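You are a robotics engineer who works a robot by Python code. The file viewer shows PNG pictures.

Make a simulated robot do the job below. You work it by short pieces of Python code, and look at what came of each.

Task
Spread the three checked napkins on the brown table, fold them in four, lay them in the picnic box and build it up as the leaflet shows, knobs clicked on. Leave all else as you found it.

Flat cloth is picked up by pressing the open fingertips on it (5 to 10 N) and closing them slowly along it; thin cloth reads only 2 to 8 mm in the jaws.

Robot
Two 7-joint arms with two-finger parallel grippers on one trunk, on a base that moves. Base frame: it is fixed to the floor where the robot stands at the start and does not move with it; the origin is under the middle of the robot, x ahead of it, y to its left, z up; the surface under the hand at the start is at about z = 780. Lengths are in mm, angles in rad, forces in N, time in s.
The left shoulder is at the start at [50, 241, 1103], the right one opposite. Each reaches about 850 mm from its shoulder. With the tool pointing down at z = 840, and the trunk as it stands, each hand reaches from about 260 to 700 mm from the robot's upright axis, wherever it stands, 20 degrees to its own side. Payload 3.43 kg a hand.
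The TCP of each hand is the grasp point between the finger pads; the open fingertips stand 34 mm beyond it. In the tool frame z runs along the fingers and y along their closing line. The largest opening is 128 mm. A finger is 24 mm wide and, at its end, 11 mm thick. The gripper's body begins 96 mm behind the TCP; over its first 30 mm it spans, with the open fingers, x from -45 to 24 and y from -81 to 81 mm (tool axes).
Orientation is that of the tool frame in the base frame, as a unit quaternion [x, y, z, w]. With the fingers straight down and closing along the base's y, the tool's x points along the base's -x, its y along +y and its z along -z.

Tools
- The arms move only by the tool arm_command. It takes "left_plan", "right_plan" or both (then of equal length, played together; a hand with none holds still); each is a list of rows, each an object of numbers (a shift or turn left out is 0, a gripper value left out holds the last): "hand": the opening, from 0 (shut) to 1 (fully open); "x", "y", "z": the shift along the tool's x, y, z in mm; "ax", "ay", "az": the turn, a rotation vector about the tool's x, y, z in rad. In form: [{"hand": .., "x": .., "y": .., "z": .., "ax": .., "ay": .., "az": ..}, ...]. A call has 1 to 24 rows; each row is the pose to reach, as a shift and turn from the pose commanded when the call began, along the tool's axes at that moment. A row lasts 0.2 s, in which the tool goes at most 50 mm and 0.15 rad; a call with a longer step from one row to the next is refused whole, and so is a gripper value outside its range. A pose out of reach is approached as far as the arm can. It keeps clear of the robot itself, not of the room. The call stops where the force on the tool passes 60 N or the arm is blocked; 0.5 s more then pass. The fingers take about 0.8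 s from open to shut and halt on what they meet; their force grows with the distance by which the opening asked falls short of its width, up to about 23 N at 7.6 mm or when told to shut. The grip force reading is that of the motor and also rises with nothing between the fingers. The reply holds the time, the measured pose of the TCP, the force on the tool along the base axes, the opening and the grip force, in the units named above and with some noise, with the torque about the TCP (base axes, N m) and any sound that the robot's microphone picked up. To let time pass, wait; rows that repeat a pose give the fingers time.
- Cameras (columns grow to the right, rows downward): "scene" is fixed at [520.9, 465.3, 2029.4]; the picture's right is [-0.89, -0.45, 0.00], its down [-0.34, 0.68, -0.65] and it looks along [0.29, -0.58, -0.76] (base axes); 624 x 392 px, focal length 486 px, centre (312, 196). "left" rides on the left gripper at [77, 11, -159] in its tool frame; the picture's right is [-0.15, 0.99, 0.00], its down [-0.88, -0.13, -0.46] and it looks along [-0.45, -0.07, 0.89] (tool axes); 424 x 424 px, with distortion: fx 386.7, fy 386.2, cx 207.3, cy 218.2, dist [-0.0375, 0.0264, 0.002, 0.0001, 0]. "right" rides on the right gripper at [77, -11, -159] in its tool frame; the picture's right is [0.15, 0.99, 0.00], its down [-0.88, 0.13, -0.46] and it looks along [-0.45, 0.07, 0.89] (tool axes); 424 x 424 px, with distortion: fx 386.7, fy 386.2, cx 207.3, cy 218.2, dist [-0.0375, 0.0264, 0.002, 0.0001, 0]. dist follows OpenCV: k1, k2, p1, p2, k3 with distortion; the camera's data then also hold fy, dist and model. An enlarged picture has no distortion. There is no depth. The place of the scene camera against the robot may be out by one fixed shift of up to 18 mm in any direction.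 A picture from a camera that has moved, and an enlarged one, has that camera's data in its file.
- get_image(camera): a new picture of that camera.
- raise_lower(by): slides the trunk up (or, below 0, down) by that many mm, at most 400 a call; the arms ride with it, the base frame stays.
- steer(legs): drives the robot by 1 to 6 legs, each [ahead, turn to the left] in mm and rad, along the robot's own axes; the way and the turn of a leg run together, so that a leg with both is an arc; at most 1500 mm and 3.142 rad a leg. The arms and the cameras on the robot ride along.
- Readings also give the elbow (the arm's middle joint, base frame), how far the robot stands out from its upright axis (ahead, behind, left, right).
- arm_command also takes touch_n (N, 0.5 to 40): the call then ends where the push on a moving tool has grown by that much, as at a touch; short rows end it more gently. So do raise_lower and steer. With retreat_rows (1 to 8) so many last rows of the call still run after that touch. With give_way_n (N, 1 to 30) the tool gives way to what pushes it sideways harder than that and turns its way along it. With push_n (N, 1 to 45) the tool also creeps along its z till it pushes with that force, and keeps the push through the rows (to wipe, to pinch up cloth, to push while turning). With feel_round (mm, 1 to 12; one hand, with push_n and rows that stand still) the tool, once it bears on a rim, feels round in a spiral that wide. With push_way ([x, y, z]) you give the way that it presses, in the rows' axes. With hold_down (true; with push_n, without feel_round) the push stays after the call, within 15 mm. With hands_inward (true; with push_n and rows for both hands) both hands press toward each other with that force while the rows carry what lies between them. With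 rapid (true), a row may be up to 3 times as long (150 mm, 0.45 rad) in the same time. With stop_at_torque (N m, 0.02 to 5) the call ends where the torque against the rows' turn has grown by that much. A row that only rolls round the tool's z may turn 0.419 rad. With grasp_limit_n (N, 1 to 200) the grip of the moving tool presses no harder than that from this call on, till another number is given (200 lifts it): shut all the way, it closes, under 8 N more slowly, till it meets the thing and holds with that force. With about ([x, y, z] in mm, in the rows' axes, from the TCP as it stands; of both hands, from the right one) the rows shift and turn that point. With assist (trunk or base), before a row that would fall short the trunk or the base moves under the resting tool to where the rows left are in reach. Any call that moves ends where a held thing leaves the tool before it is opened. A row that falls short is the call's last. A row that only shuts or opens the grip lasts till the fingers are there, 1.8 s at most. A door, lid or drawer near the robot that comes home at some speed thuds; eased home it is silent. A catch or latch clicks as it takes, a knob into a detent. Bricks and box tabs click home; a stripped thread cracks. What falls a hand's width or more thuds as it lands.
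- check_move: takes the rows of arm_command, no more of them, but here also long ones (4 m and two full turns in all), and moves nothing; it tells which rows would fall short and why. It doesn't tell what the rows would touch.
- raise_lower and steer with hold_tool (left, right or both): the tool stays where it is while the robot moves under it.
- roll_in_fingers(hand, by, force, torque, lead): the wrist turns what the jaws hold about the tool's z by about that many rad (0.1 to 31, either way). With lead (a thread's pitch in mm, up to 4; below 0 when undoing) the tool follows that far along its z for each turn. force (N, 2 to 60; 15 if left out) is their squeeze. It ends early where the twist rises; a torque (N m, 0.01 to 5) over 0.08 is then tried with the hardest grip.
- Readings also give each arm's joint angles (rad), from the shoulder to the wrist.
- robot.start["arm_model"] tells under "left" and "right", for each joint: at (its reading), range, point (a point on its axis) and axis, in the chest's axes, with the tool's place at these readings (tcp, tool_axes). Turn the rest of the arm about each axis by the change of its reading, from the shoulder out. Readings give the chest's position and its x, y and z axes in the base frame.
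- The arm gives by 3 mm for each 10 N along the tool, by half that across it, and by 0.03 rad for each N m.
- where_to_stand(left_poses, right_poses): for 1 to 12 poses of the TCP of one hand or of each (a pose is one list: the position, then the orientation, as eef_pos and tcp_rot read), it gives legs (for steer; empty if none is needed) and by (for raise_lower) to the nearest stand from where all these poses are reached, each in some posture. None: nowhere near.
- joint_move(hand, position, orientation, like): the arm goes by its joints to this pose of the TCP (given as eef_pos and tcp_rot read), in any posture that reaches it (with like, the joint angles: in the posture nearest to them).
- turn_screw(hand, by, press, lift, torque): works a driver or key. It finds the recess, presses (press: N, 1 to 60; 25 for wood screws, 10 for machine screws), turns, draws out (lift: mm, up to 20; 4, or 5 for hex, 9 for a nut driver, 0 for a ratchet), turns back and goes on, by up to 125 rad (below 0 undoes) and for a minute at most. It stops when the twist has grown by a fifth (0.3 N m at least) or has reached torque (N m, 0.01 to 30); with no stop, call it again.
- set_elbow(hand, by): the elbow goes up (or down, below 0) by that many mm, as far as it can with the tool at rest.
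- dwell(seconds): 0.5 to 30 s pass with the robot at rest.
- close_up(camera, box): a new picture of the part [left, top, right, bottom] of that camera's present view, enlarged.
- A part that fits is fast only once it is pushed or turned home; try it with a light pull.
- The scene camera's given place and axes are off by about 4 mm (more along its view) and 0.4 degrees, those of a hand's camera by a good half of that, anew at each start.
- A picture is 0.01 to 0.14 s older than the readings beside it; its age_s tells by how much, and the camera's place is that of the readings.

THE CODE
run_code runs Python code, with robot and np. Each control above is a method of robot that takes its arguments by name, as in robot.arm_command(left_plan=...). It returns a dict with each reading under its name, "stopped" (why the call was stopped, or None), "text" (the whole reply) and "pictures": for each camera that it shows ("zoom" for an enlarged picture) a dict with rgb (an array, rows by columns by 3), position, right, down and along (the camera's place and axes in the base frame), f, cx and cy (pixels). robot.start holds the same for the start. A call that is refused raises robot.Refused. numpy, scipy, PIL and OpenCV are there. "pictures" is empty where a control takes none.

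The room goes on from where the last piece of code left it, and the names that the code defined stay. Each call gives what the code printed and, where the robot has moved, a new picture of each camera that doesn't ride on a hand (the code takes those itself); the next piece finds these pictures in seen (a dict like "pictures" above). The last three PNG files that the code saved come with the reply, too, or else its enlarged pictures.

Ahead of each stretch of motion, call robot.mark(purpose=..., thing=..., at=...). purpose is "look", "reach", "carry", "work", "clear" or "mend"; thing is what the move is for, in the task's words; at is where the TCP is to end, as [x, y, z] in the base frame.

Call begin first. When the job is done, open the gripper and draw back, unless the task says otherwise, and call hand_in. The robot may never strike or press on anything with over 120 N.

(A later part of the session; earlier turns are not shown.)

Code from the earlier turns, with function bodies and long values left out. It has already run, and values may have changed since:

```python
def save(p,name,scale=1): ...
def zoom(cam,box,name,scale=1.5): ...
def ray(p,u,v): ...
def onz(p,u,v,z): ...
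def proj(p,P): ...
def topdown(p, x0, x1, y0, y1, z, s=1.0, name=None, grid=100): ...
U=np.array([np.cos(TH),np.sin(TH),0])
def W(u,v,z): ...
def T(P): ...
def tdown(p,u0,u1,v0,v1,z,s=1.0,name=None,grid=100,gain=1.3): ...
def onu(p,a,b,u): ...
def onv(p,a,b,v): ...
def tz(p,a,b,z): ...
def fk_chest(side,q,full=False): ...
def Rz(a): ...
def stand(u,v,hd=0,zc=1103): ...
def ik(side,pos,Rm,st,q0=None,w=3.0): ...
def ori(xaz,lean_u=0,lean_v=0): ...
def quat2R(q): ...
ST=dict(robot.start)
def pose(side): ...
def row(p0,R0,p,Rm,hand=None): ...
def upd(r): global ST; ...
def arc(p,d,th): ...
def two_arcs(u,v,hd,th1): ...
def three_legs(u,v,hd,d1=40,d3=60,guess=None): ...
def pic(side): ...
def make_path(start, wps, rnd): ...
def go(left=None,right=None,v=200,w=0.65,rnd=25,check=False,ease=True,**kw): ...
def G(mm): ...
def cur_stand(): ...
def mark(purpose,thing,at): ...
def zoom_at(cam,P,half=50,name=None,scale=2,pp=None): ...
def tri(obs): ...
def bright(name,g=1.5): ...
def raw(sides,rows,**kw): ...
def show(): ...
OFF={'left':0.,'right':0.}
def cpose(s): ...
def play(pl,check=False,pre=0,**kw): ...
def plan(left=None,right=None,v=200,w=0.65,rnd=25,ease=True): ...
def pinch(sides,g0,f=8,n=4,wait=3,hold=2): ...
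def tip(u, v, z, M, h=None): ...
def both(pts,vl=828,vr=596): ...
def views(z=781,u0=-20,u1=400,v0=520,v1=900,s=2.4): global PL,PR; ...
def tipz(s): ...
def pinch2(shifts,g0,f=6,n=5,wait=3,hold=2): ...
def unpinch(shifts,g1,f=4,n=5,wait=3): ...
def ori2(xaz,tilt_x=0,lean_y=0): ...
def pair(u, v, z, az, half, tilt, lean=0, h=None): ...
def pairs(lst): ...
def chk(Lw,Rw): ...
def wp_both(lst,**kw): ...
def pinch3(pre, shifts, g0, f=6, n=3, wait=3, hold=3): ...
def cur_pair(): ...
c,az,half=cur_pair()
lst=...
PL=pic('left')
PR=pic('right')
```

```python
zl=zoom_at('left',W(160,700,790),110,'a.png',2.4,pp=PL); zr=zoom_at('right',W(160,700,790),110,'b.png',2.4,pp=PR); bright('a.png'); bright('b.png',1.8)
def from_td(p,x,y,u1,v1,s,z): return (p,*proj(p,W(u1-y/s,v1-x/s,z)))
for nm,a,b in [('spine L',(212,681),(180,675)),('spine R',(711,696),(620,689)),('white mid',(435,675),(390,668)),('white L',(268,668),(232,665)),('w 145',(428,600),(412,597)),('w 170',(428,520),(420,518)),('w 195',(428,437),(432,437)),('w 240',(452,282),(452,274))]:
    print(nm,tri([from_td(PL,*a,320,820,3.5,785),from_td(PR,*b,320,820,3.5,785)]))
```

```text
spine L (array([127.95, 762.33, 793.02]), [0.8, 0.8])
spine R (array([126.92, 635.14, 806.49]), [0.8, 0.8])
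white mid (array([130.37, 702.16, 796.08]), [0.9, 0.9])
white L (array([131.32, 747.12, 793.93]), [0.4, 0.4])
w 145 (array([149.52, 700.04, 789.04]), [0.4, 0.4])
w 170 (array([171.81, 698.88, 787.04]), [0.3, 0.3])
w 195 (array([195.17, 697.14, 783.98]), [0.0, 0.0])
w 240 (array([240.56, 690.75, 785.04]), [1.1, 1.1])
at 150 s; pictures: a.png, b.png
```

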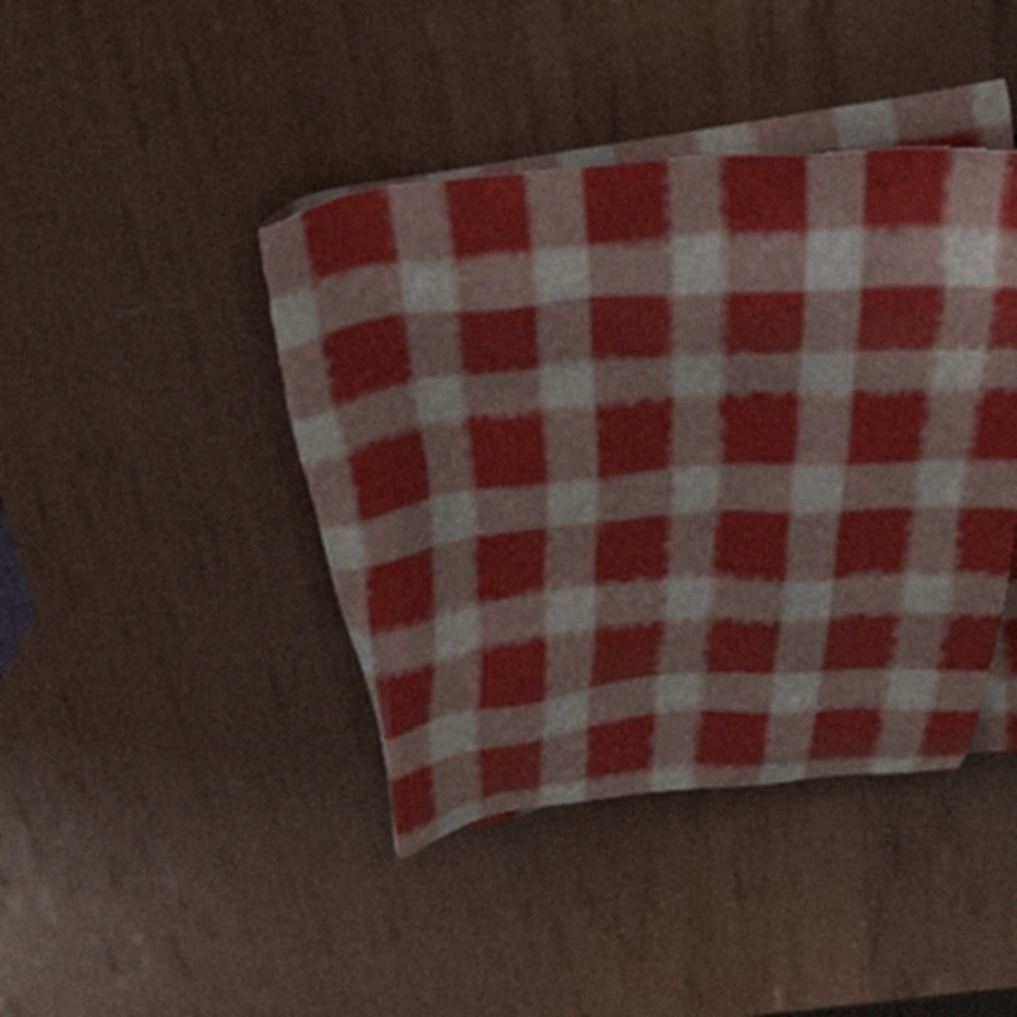

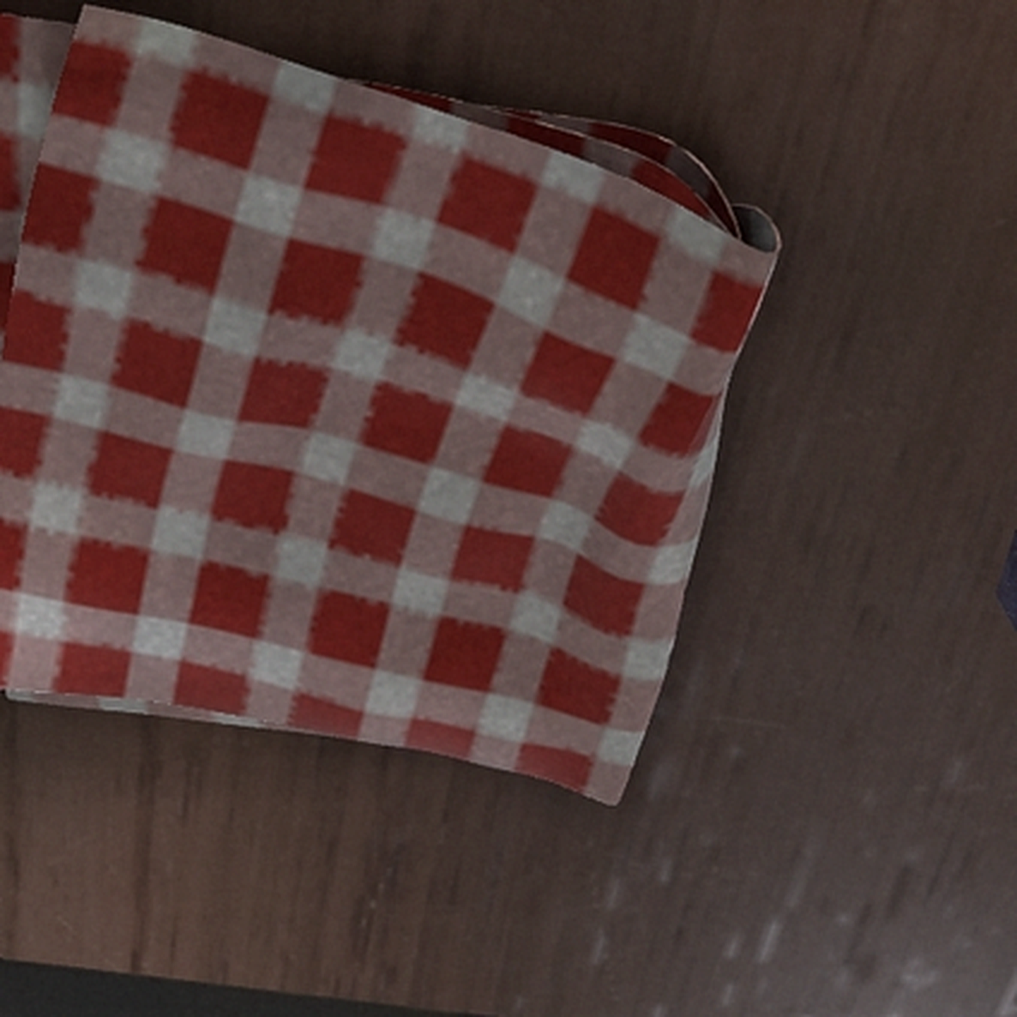

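```python
def pinch4(shifts,g0,g1=11,f=6,n=4,wait=3):
    args={}
    for s in shifts:
        p0,R0=pose(s); dl=R0.T@np.asarray(shifts[s],float)
        mk=lambda d,**k: dict(x=float(d[0]),y=float(d[1]),z=float(d[2]),**k)
        rows=[mk(np.zeros(3)) for i in range(wait)]
        for i in range(n):
            k=(i+1)/n; rows.append(mk(dl*k,hand=G(g0+(g1-g0)*k)))
        args[s+'_plan']=rows
    r=upd(robot.arm_command(**args,push_n=f))
    if r['stopped']: print('STOPPED',r['stopped'])
    print({s:(ST[s+'_finger_gap'],round(ST[s+'_wrist_force'][2],1)) for s in shifts})
    r=raw(list(shifts),[{'hand':0.0},{'hand':0.0}])
    for s in shifts: OFF[s]=0.4*f
    return r
mark('reach','red checked napkin',W(154,750,821))
wp_both([(154,697,835,90,52,6,0,G(46)),(154,697,791,90,50,6,0,G(46))],v=[110,60],rnd=10); show()
PR=pic('right'); save(PR,'a.png',2); bright('a.png')
mark('work','red checked napkin',W(170,750,819))
r=pinch4({'left':16*U,'right':16*U},46,g1=14,f=6.5,wait=4); show()
PL=pic('left'); PR=pic('right'); save(PL,'L.png',2); save(PR,'R.png',2); bright('L.png'); bright('R.png')
```

```text
left T [154.5 751.3 824.6] x [ 0.    0.99 -0.1 ] z [-0.   -0.1  -0.99] gap 46.2 grip 0.1 F [-0.  -1.4 -0.8] q [ 1.41  0.51 -1.52  1.83  1.46 -1.48 -0.25]
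right T [154.5 643.  823.8] x [ 0.   -0.99 -0.1 ] z [ 0.    0.1  -0.99] gap 45.8 grip 0.1 F [-0.4 -0.6 -0.1] q [ 1.36  0.44 -1.47  1.8   1.41 -1.53 -0.23]
robot [-265.  687.] hd -0.2 chest z 1103.5 t 151.9 stopped None
{'left': (13.3, 5.9), 'right': (14.2, 4.1)}
left T [170.1 749.  818.1] x [ 0.    0.99 -0.11] z [ 0.   -0.11 -0.99] gap 7.1 grip 10.5 F [-0.  -1.3  5.4] q [ 1.4   0.49 -1.52  1.77  1.45 -1.47 -0.3 ]
right T [170.  644.5 818.1] x [ 0.01 -0.99 -0.1 ] z [ 0.01  0.1  -0.99] gap 5.6 grip 3.0 F [0.1 2.  4.9] q [ 1.36  0.42 -1.47  1.73  1.4  -1.51 -0.28]
robot [-265.  687.] hd -0.2 chest z 1103.6 t 159.6 stopped None
at 160 s; pictures: scene, a.png, L.png, R.png
```

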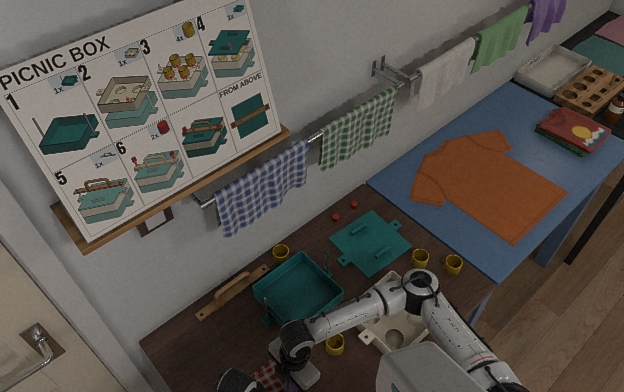

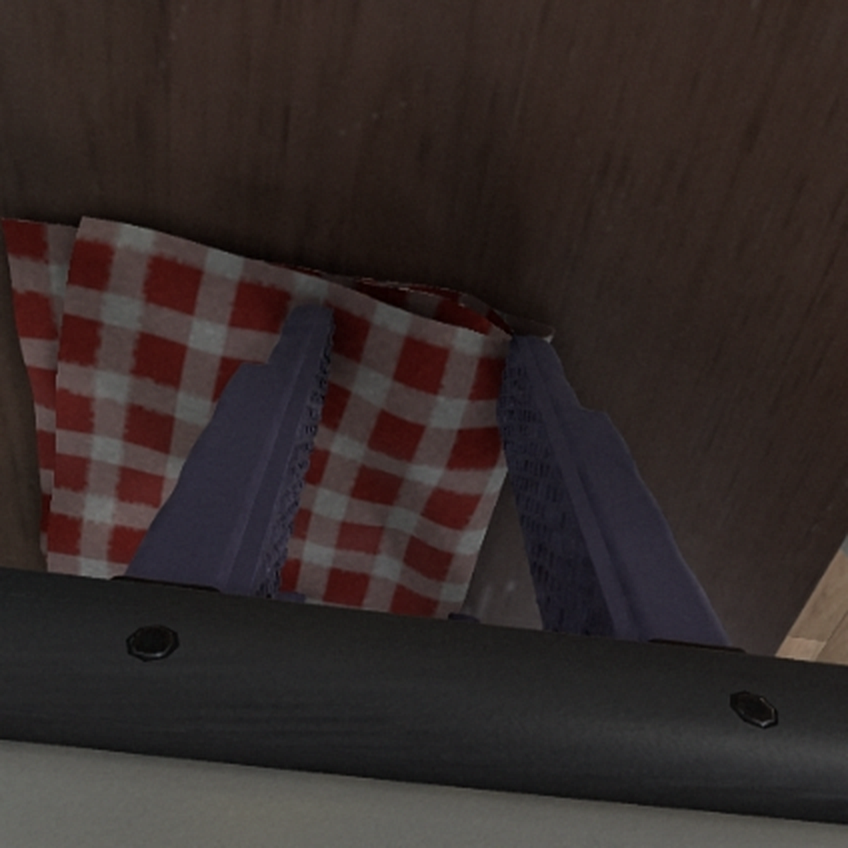

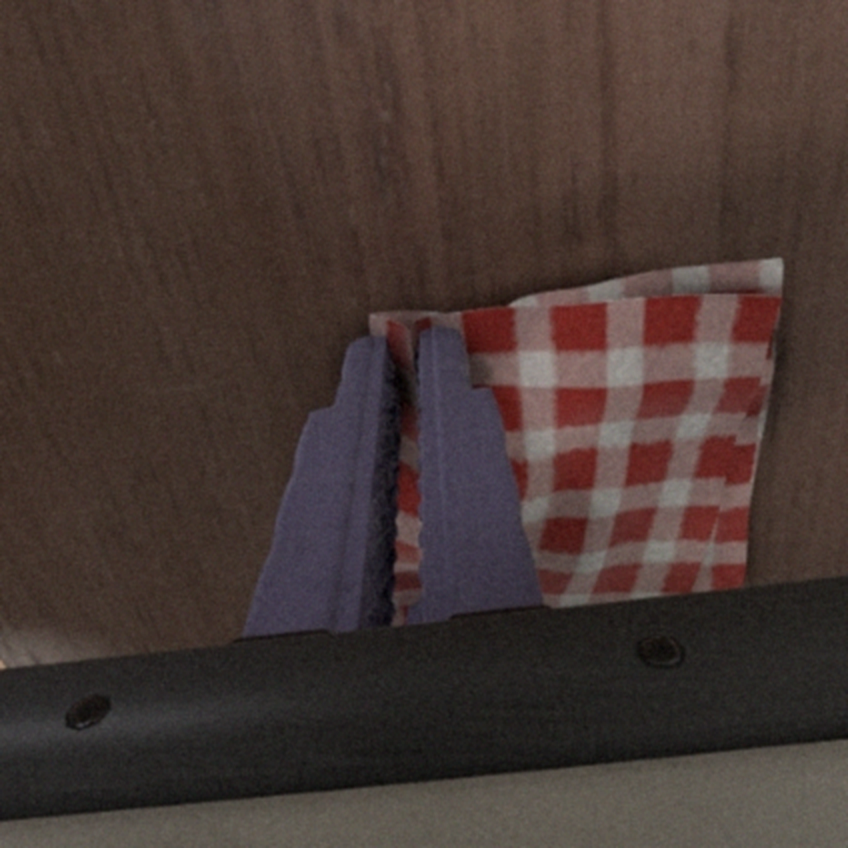

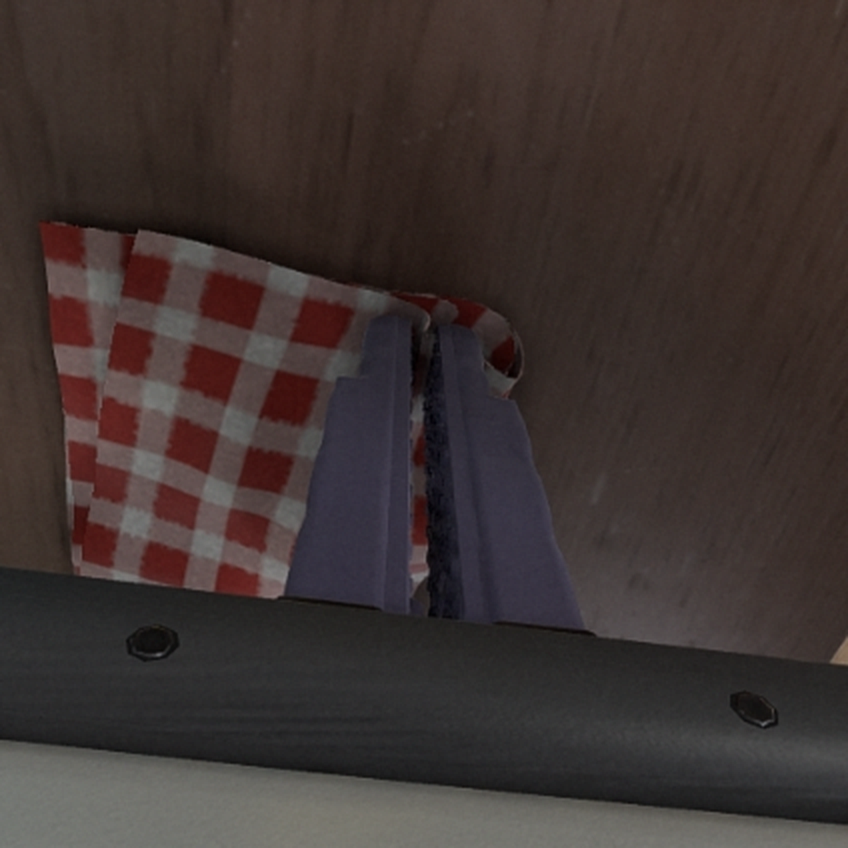

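```python
z=zoom('right',[160,115,280,235],'a.png',2.2); bright('a.png',1.9)
z=zoom('left',[145,115,265,235],'b.png',2.2); bright('b.png',1.6)
zs=zoom('scene',[240,340,330,392],'c.png',2); bright('c.png')
```

```text
at 160 s; pictures: a.png, b.png, c.png
```

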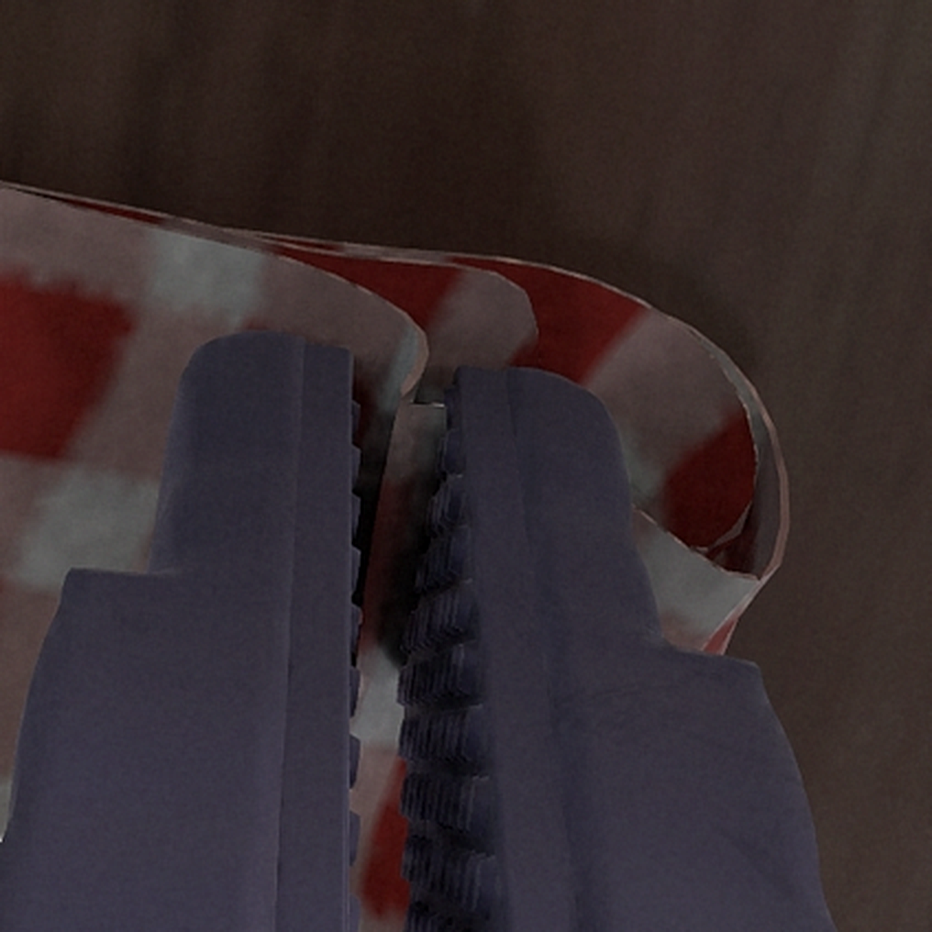

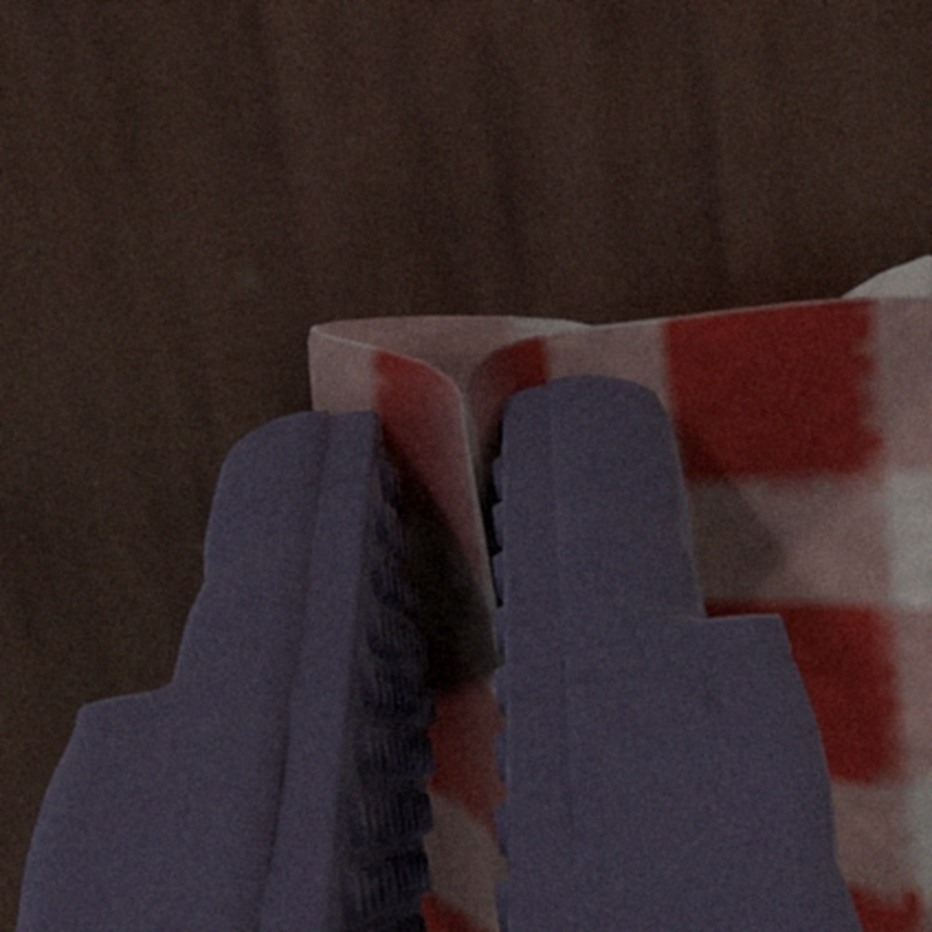

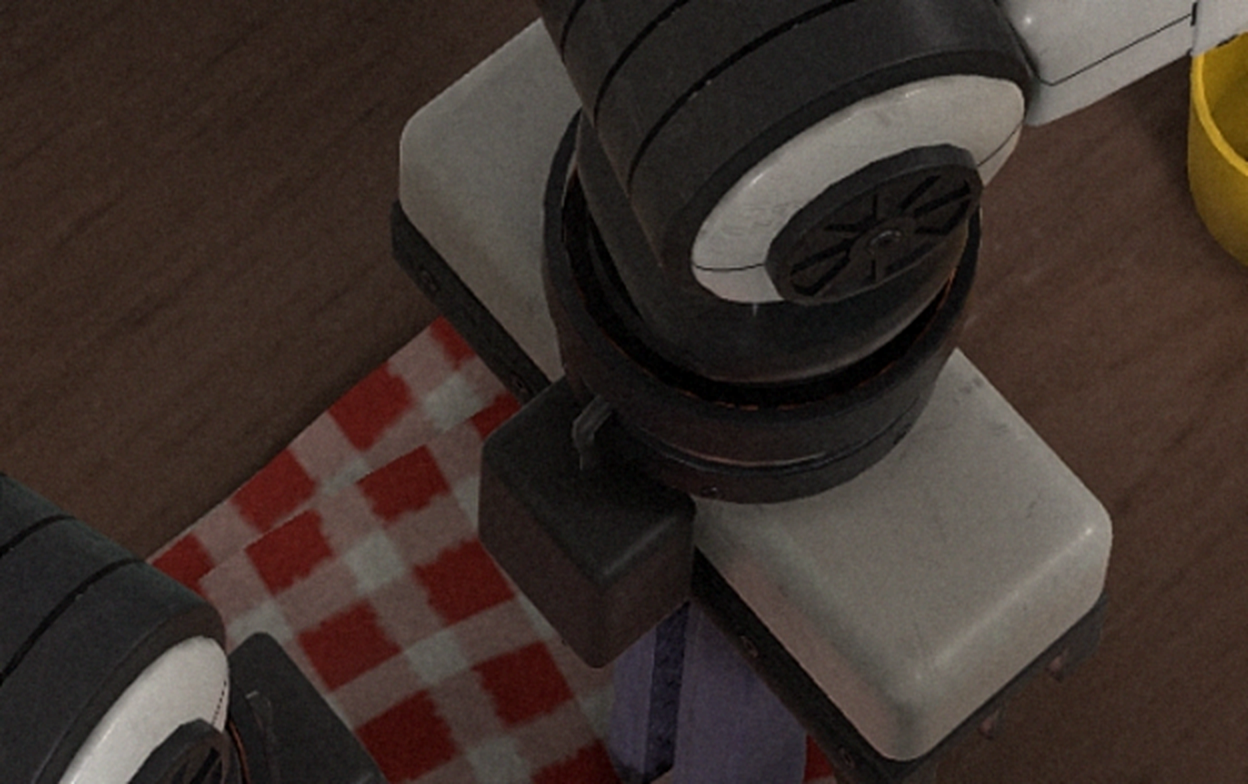

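```python
mark('mend','red checked napkin',W(150,750,819))
r=unpinch({'left':-20*U,'right':-20*U},48,f=4.5,wait=1); show()
c,az,half=cur_pair()
wp_both([(c[0],c[1],825,90,52,6,0,G(48)),(165,697,880,90,62,6,0,G(120))],v=[70,120],rnd=8)
views(u0=60,u1=320,v0=580,v1=820,s=3.5,z=785)
zr=zoom_at('right',W(160,680,790),100,'c.png',2.4,pp=PR); bright('c.png',1.8)
```

```text
left T [151.9 749.4 816.5] x [-0.   1.  -0.1] z [ 0.01 -0.1  -1.  ] gap 47.9 grip 0.8 F [ 2.3 -1.6  5. ] q [ 1.39  0.51 -1.53  1.85  1.42 -1.47 -0.23]
right T [151.4 645.1 817.7] x [ 0.01 -1.   -0.1 ] z [ 0.01  0.1  -0.99] gap 47.9 grip 0.9 F [ 1.9 -0.7  5.8] q [ 1.35  0.43 -1.47  1.81  1.39 -1.52 -0.22]
robot [-265.  687.] hd -0.2 chest z 1103.6 t 161.2 stopped None
at 163 s; pictures: scene, a.png, b.png, c.png
```

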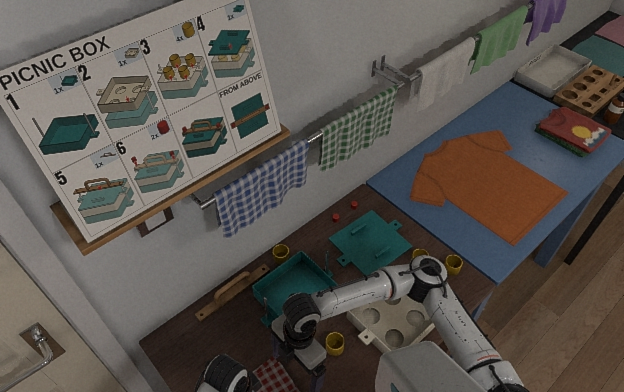

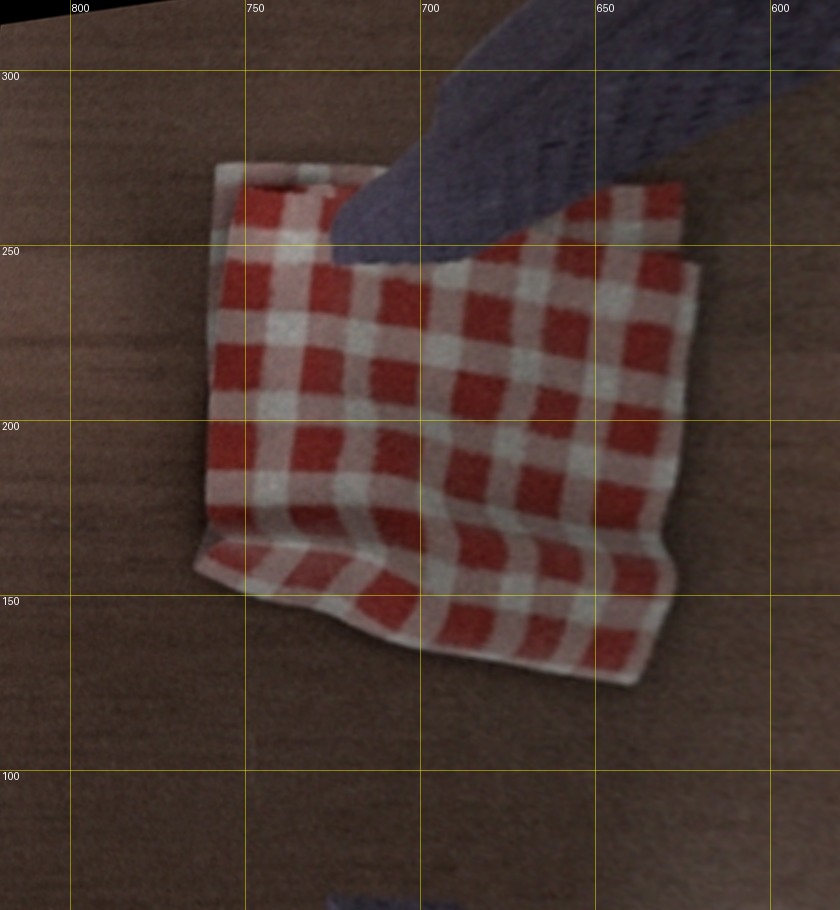

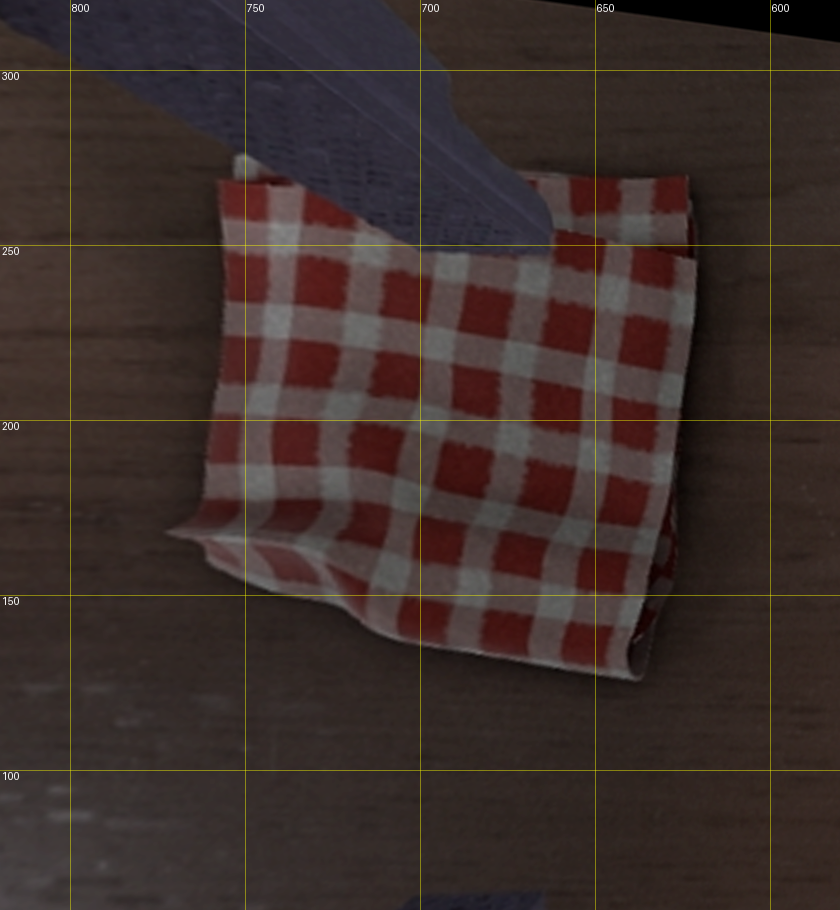

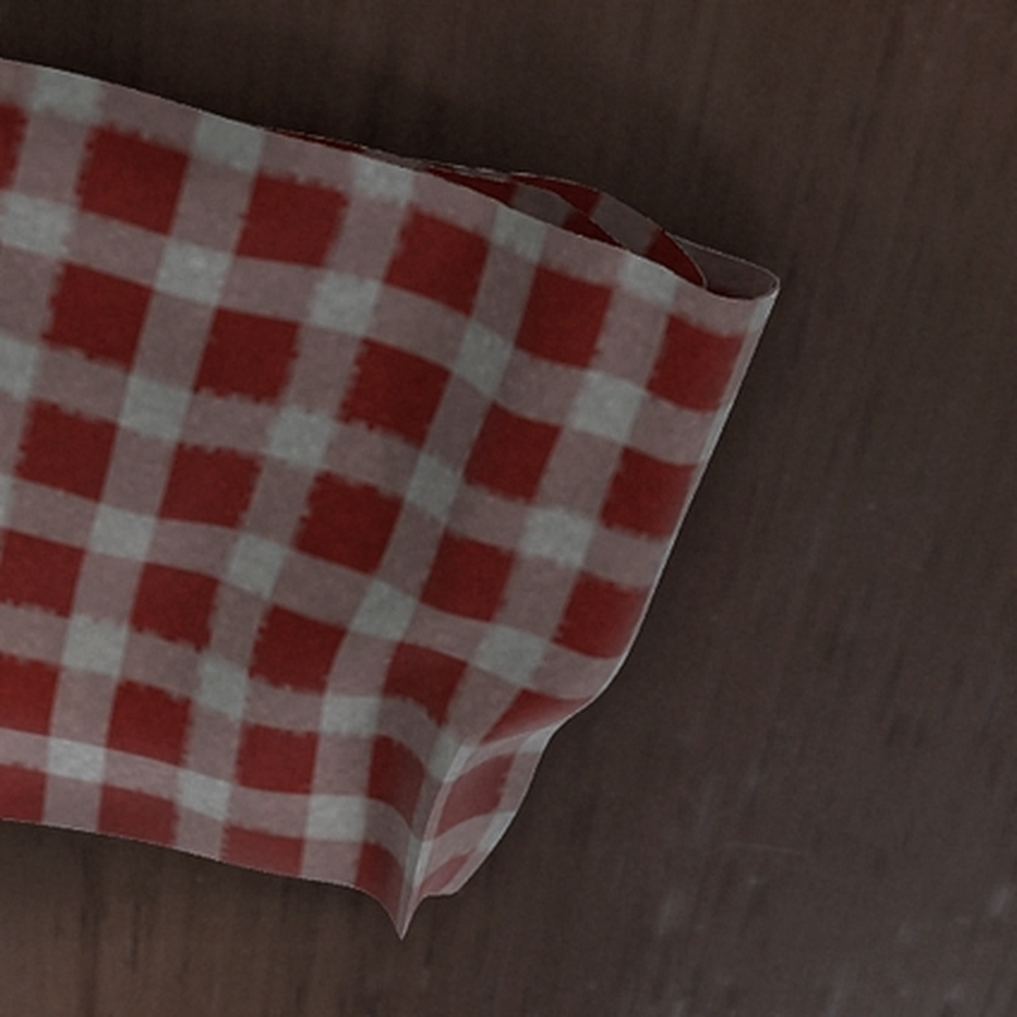

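```python
mark('reach','red checked napkin',W(195,745,820))
r=upd(robot.steer(legs=[[-142.,0.]])); show()
Lw=[tip(193,744,840,ori2(90,6),0),tip(194,744,790,ori2(90,6),0)]
Rw=[tip(172,646,840,ori2(-90,6),0),tip(173,646,790,ori2(-90,6),0)]
print(chk(Lw+[tip(20,744,790,ori2(90,6),0)],Rw+[tip(20,646,790,ori2(-90,6),0)]))
go(Lw,Rw,v=[170,70],rnd=10); show()
PL=pic('left'); PR=pic('right'); save(PL,'L.png',2); save(PR,'R.png',2); bright('L.png'); bright('R.png')
```

```text
left T [ 24.5 763.9 913.4] x [ 0.    0.99 -0.1 ] z [-0.01 -0.1  -0.99] gap 120.2 grip 0.0 F [-0.5 -1.6 -0.2] q [ 1.54  0.53 -1.39  1.82  1.62 -1.64 -0.28]
right T [ 25.5 630.6 913.3] x [-0.   -0.99 -0.11] z [-0.01  0.11 -0.99] gap 119.8 grip 0.1 F [-1.3  0.9  1.2] q [ 1.49  0.45 -1.33  1.77  1.58 -1.68 -0.26]
robot [-405.  686.] hd -0.3 chest z 1103.5 t 164.8 stopped None
every row is in reach
left T [193.6 747.3 823.5] x [ 0.    0.99 -0.11] z [ 0.   -0.11 -0.99] gap 0.0 grip 18.0 F [-0.1 -0.9  0.3] q [ 1.44  0.14 -1.46  0.86  1.5  -1.48 -0.87]
right T [172.4 642.5 823.6] x [ 0.   -0.99 -0.1 ] z [-0.    0.1  -0.99] gap 0.0 grip 18.4 F [ 0.7 -0.9 -0.3] q [ 1.41  0.16 -1.42  0.97  1.45 -1.51 -0.78]
robot [-404.  688.] hd -0.3 chest z 1103.6 t 167.9 stopped None
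at 168 s; pictures: scene, L.png, R.png
```

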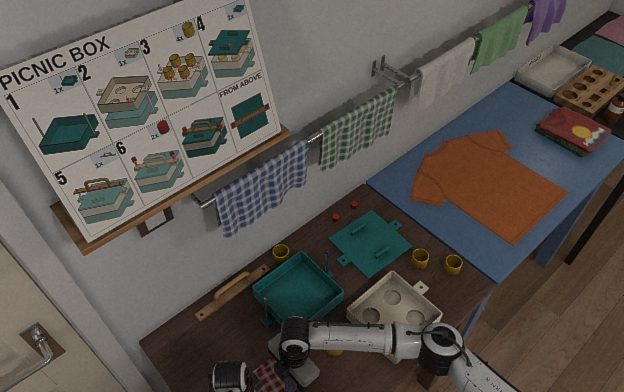

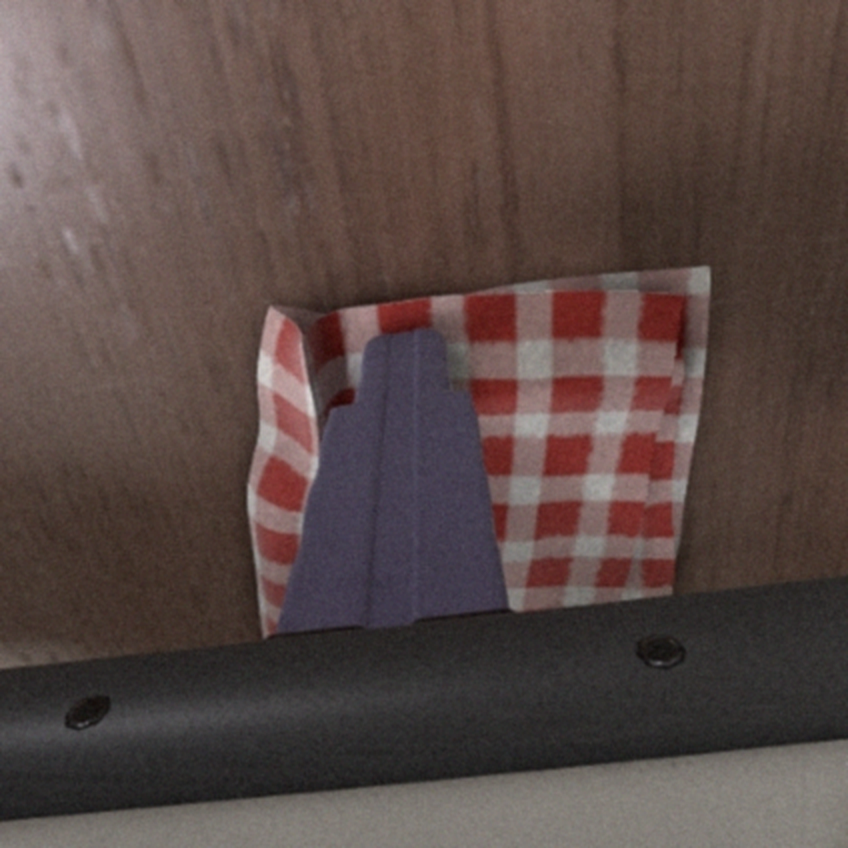

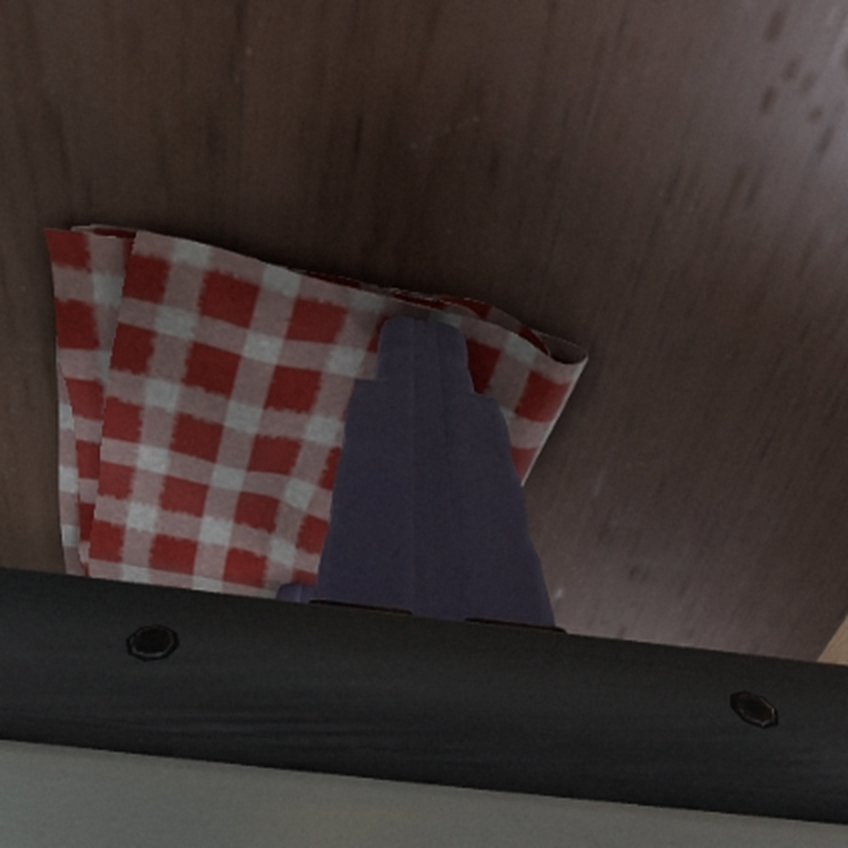

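```python
mark('carry','red checked napkin',W(14,748,818))
zl_,zr_=tipz('left'),tipz('right')
pl=plan([tip(14,745,zl_,ori2(100,6),0)],[tip(15,645,zr_,ori2(-80,6),0)],v=85)
r=play(pl,pre=4,push_n=5.5); show()
PL=pic('left'); PR=pic('right'); save(PL,'L.png',2); save(PR,'R.png',2); bright('L.png'); bright('R.png')
```

```text
left T [ 15.7 747.2 817. ] x [-0.17  0.98 -0.11] z [ 0.03 -0.1  -0.99] gap 0.0 grip 18.2 F [ 3.3 -0.3  7.7] q [ 1.33  0.5  -1.46  1.85  1.36 -1.52 -0.06]
right T [ 17.2 643.1 818.1] x [ 0.17 -0.98 -0.1 ] z [-0.01  0.1  -0.99] gap 0.0 grip 18.2 F [1.4 1.  6. ] q [ 1.31  0.43 -1.42  1.77  1.39 -1.56 -0.44]
robot [-404.  688.] hd -0.3 chest z 1103.7 t 172.1 stopped None
at 172 s; pictures: scene, L.png, R.png
```

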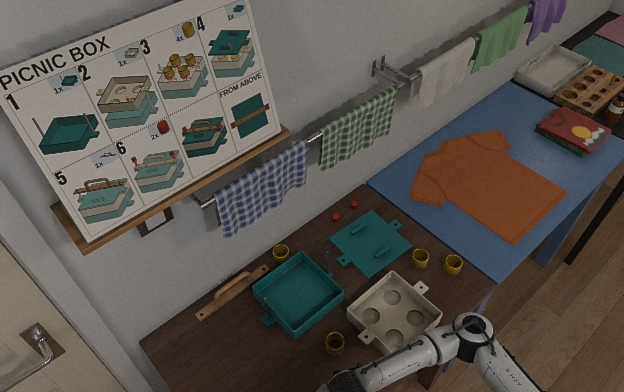

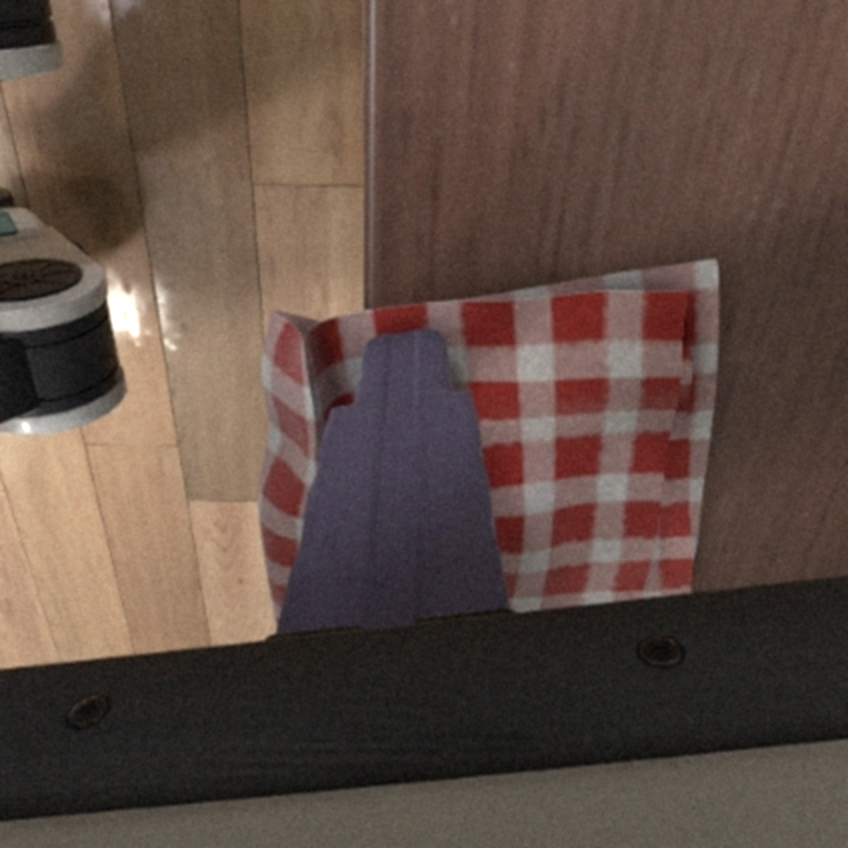

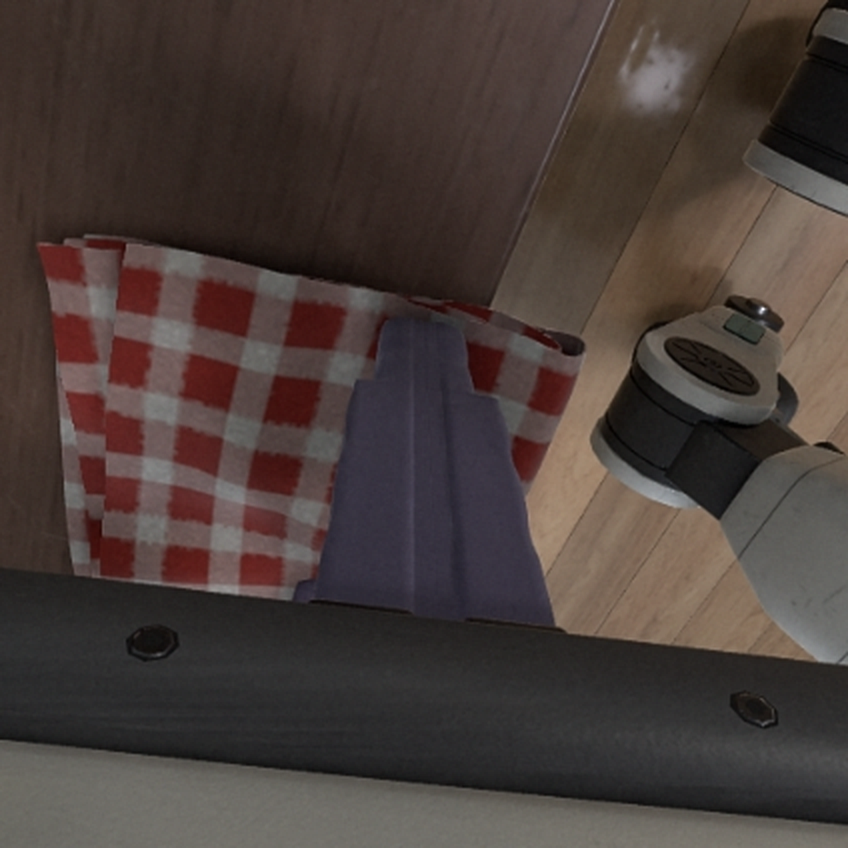

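```python
OFF['left']=2.8; OFF['right']=2.2
mark('reach','red checked napkin',W(-30,748,809))
Lw=[tip(14,745,825,ori2(98,6,3),0),tip(-45,742,820,ori2(90,6,35),G(54)),tip(-38,741,788,ori2(90,6,44),G(54)),tip(-6,741,785,ori2(90,6,44),G(54))]
Rw=[tip(15,645,825,ori2(-82,6,-3),0),tip(-48,644,820,ori2(-90,6,-35),G(54)),tip(-42,644,788,ori2(-90,6,-44),G(54)),tip(-8,644,785,ori2(-90,6,-44),G(54))]
print(chk(Lw,Rw))
go(Lw,Rw,v=[80,100,80,50],rnd=8); show()
PL=pic('left'); PR=pic('right'); save(PL,'L.png',2); save(PR,'R.png',2); bright('L.png'); bright('R.png')
```

```text
every row is in reach
left T [-31.  744.9 809.8] x [ 0.07  1.   -0.07] z [ 0.68 -0.1  -0.73] gap 54.1 grip 0.0 F [-3.6 -2.7  2.7] q [ 1.33  0.44 -1.91  2.4   0.38 -1.69  0.42]
right T [-33.2 640.1 808.3] x [ 0.07 -0.99 -0.08] z [ 0.69  0.11 -0.72] gap 53.8 grip 0.0 F [-1.9 -0.7 -3.6] q [ 1.28  0.41 -1.88  2.38  0.34 -1.72  0.39]
robot [-404.  688.] hd -0.3 chest z 1102.8 t 175.5 stopped None
at 175 s; pictures: scene, L.png, R.png
```

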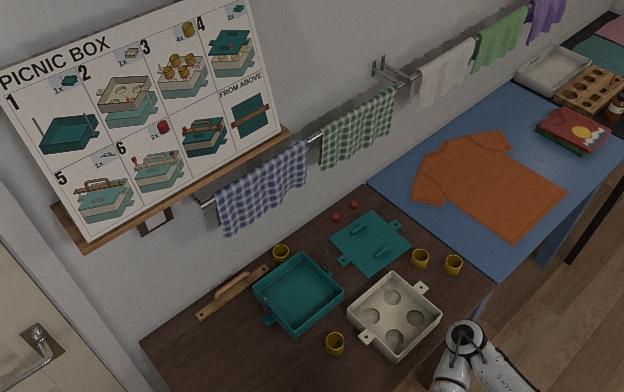

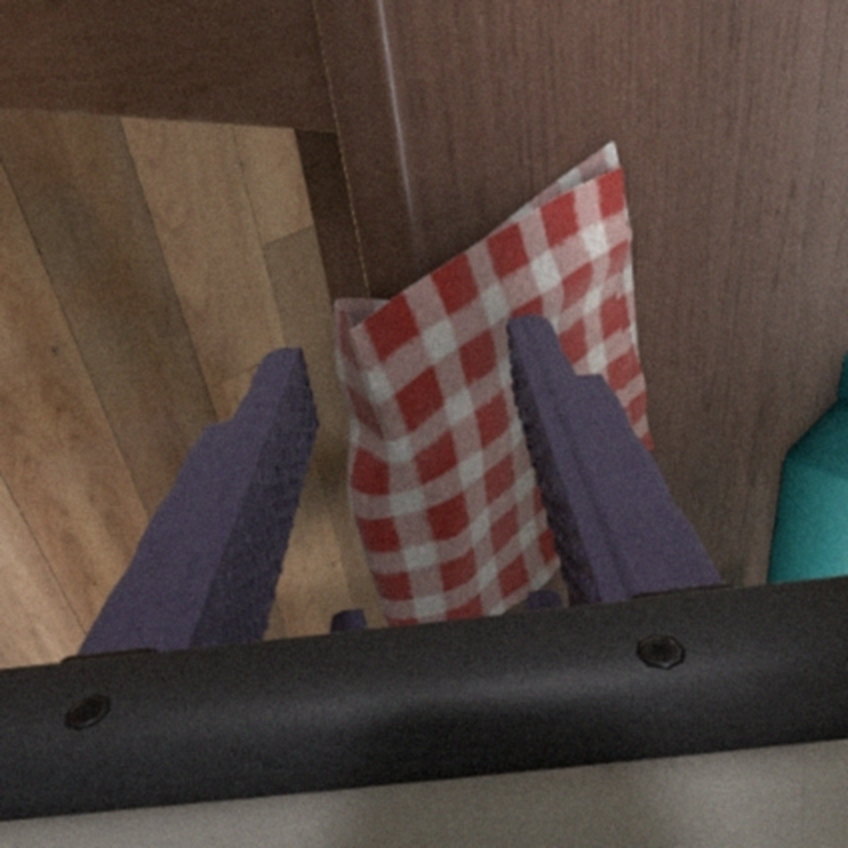

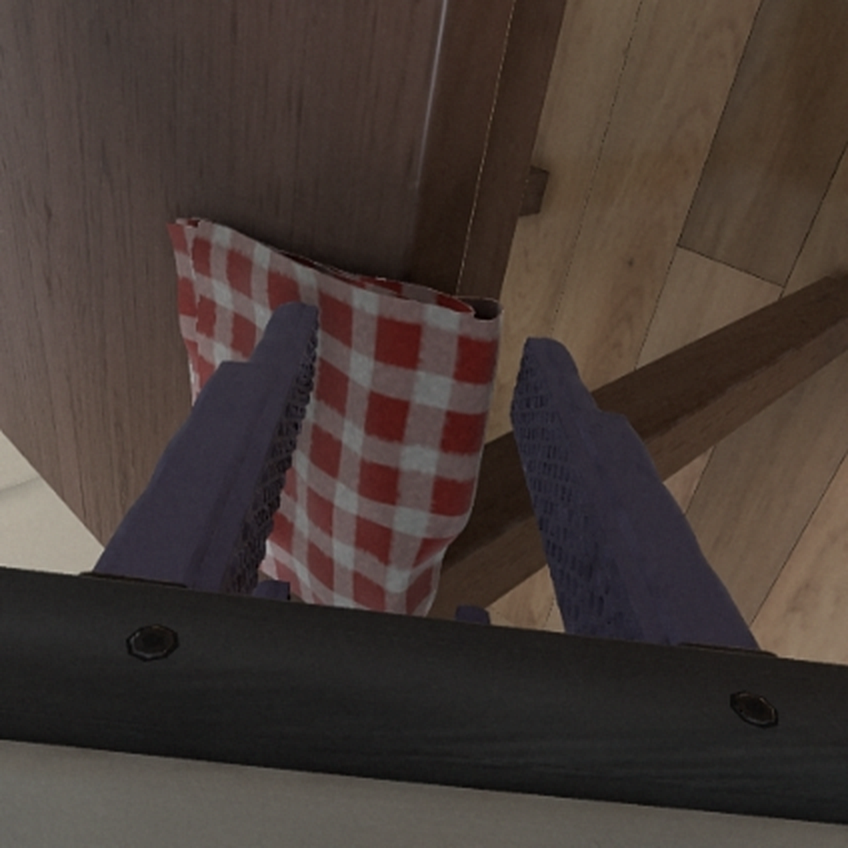

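```python
def intool(s,P):
    p,Rm=pose(s); return (Rm.T@(W(*P)-p)-[0,0,34]).round(1)
for nm,(a,b) in dict(spine=(338,300),knee=(352,330),edge=(400,292)).items():
    P=onv(PL,a/2,b/2,759); print('L',nm,P,intool('left',P))
for nm,(a,b) in dict(spine=(501,312),inner=(472,312),edge=(410,288)).items():
    P=onv(PR,a/2,b/2,630); print('R',nm,P,intool('right',P))
print('table edge',tz(PL,412/2,220/2,779),tz(PR,420/2,180/2,779))
```

```text
L spine [-13.97 759.   765.16] [ 18.4 -18.1   8.6]
L knee [-24.47 759.   783.72] [ 16.4 -13.1 -12. ]
L edge [ -2.12 759.   777.28] [18.4 -1.2  7.9]
R spine [-17.7  630.   760.33] [14.9 22.  10. ]
R inner [-13.7 630.  768. ] [14.6 13.8  7.3]
R edge [  6.04 630.   772.17] [15.7 -3.3 17.9]
table edge [  4.46 776.84 779.  ] [  1.99 597.94 779.  ]
at 175 s; pictures: none, as the robot has not moved
```

```python
mark('work','red checked napkin',W(-28,745,809))
def edgepair(u,z,h,vl=742,vr=643,lean=44,du=1.5): return tip(u+du,vl,z,ori2(90,6,lean),h),tip(u-du,vr,z,ori2(-90,6,-lean),h)
def edgepairs(lst,**k):
    ps=[edgepair(*a,**k) for a in lst]; return [p[0] for p in ps],[p[1] for p in ps]
Lw,Rw=edgepairs([(-9,777,G(54)),(10,777,G(54)),(-2,783.5,G(10))])
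go(Lw,Rw,v=[35,35,11],rnd=2); show()
PL=pic('left'); PR=pic('right'); save(PL,'a.png',2); save(PR,'b.png',2); bright('a.png'); bright('b.png')
r=raw(['left','right'],[{'hand':0.0}]*2); show()
```

```text
left T [-23.8 745.6 806.8] x [ 0.07  0.99 -0.08] z [ 0.69 -0.11 -0.71] gap 12.4 grip 6.9 F [-0.9 -2.9  1.2] q [ 1.34  0.44 -1.94  2.38  0.34 -1.66  0.43]
right T [-26.5 639.1 807.7] x [ 0.07 -0.99 -0.07] z [ 0.69  0.1  -0.71] gap 10.3 grip 1.6 F [-1.7 -0.  -2.3] q [ 1.28  0.42 -1.88  2.36  0.33 -1.7   0.38]
robot [-404.  688.] hd -0.3 chest z 1103.6 t 179.1 stopped None
left T [-23.9 745.6 806.9] x [ 0.07  0.99 -0.08] z [ 0.69 -0.11 -0.71] gap 11.4 grip 20.4 F [-0.7 -3.2  1.4] q [ 1.34  0.44 -1.94  2.38  0.34 -1.66  0.43]
right T [-25.1 639.6 810. ] x [ 0.07 -0.99 -0.08] z [ 0.7   0.1  -0.71] gap 4.8 grip 22.8 F [-1.8 -0.4  1.6] q [ 1.28  0.42 -1.87  2.36  0.33 -1.7   0.38]
robot [-404.  688.] hd -0.3 chest z 1103.7 t 180.5 stopped None
at 181 s; pictures: scene, a.png, b.png
```

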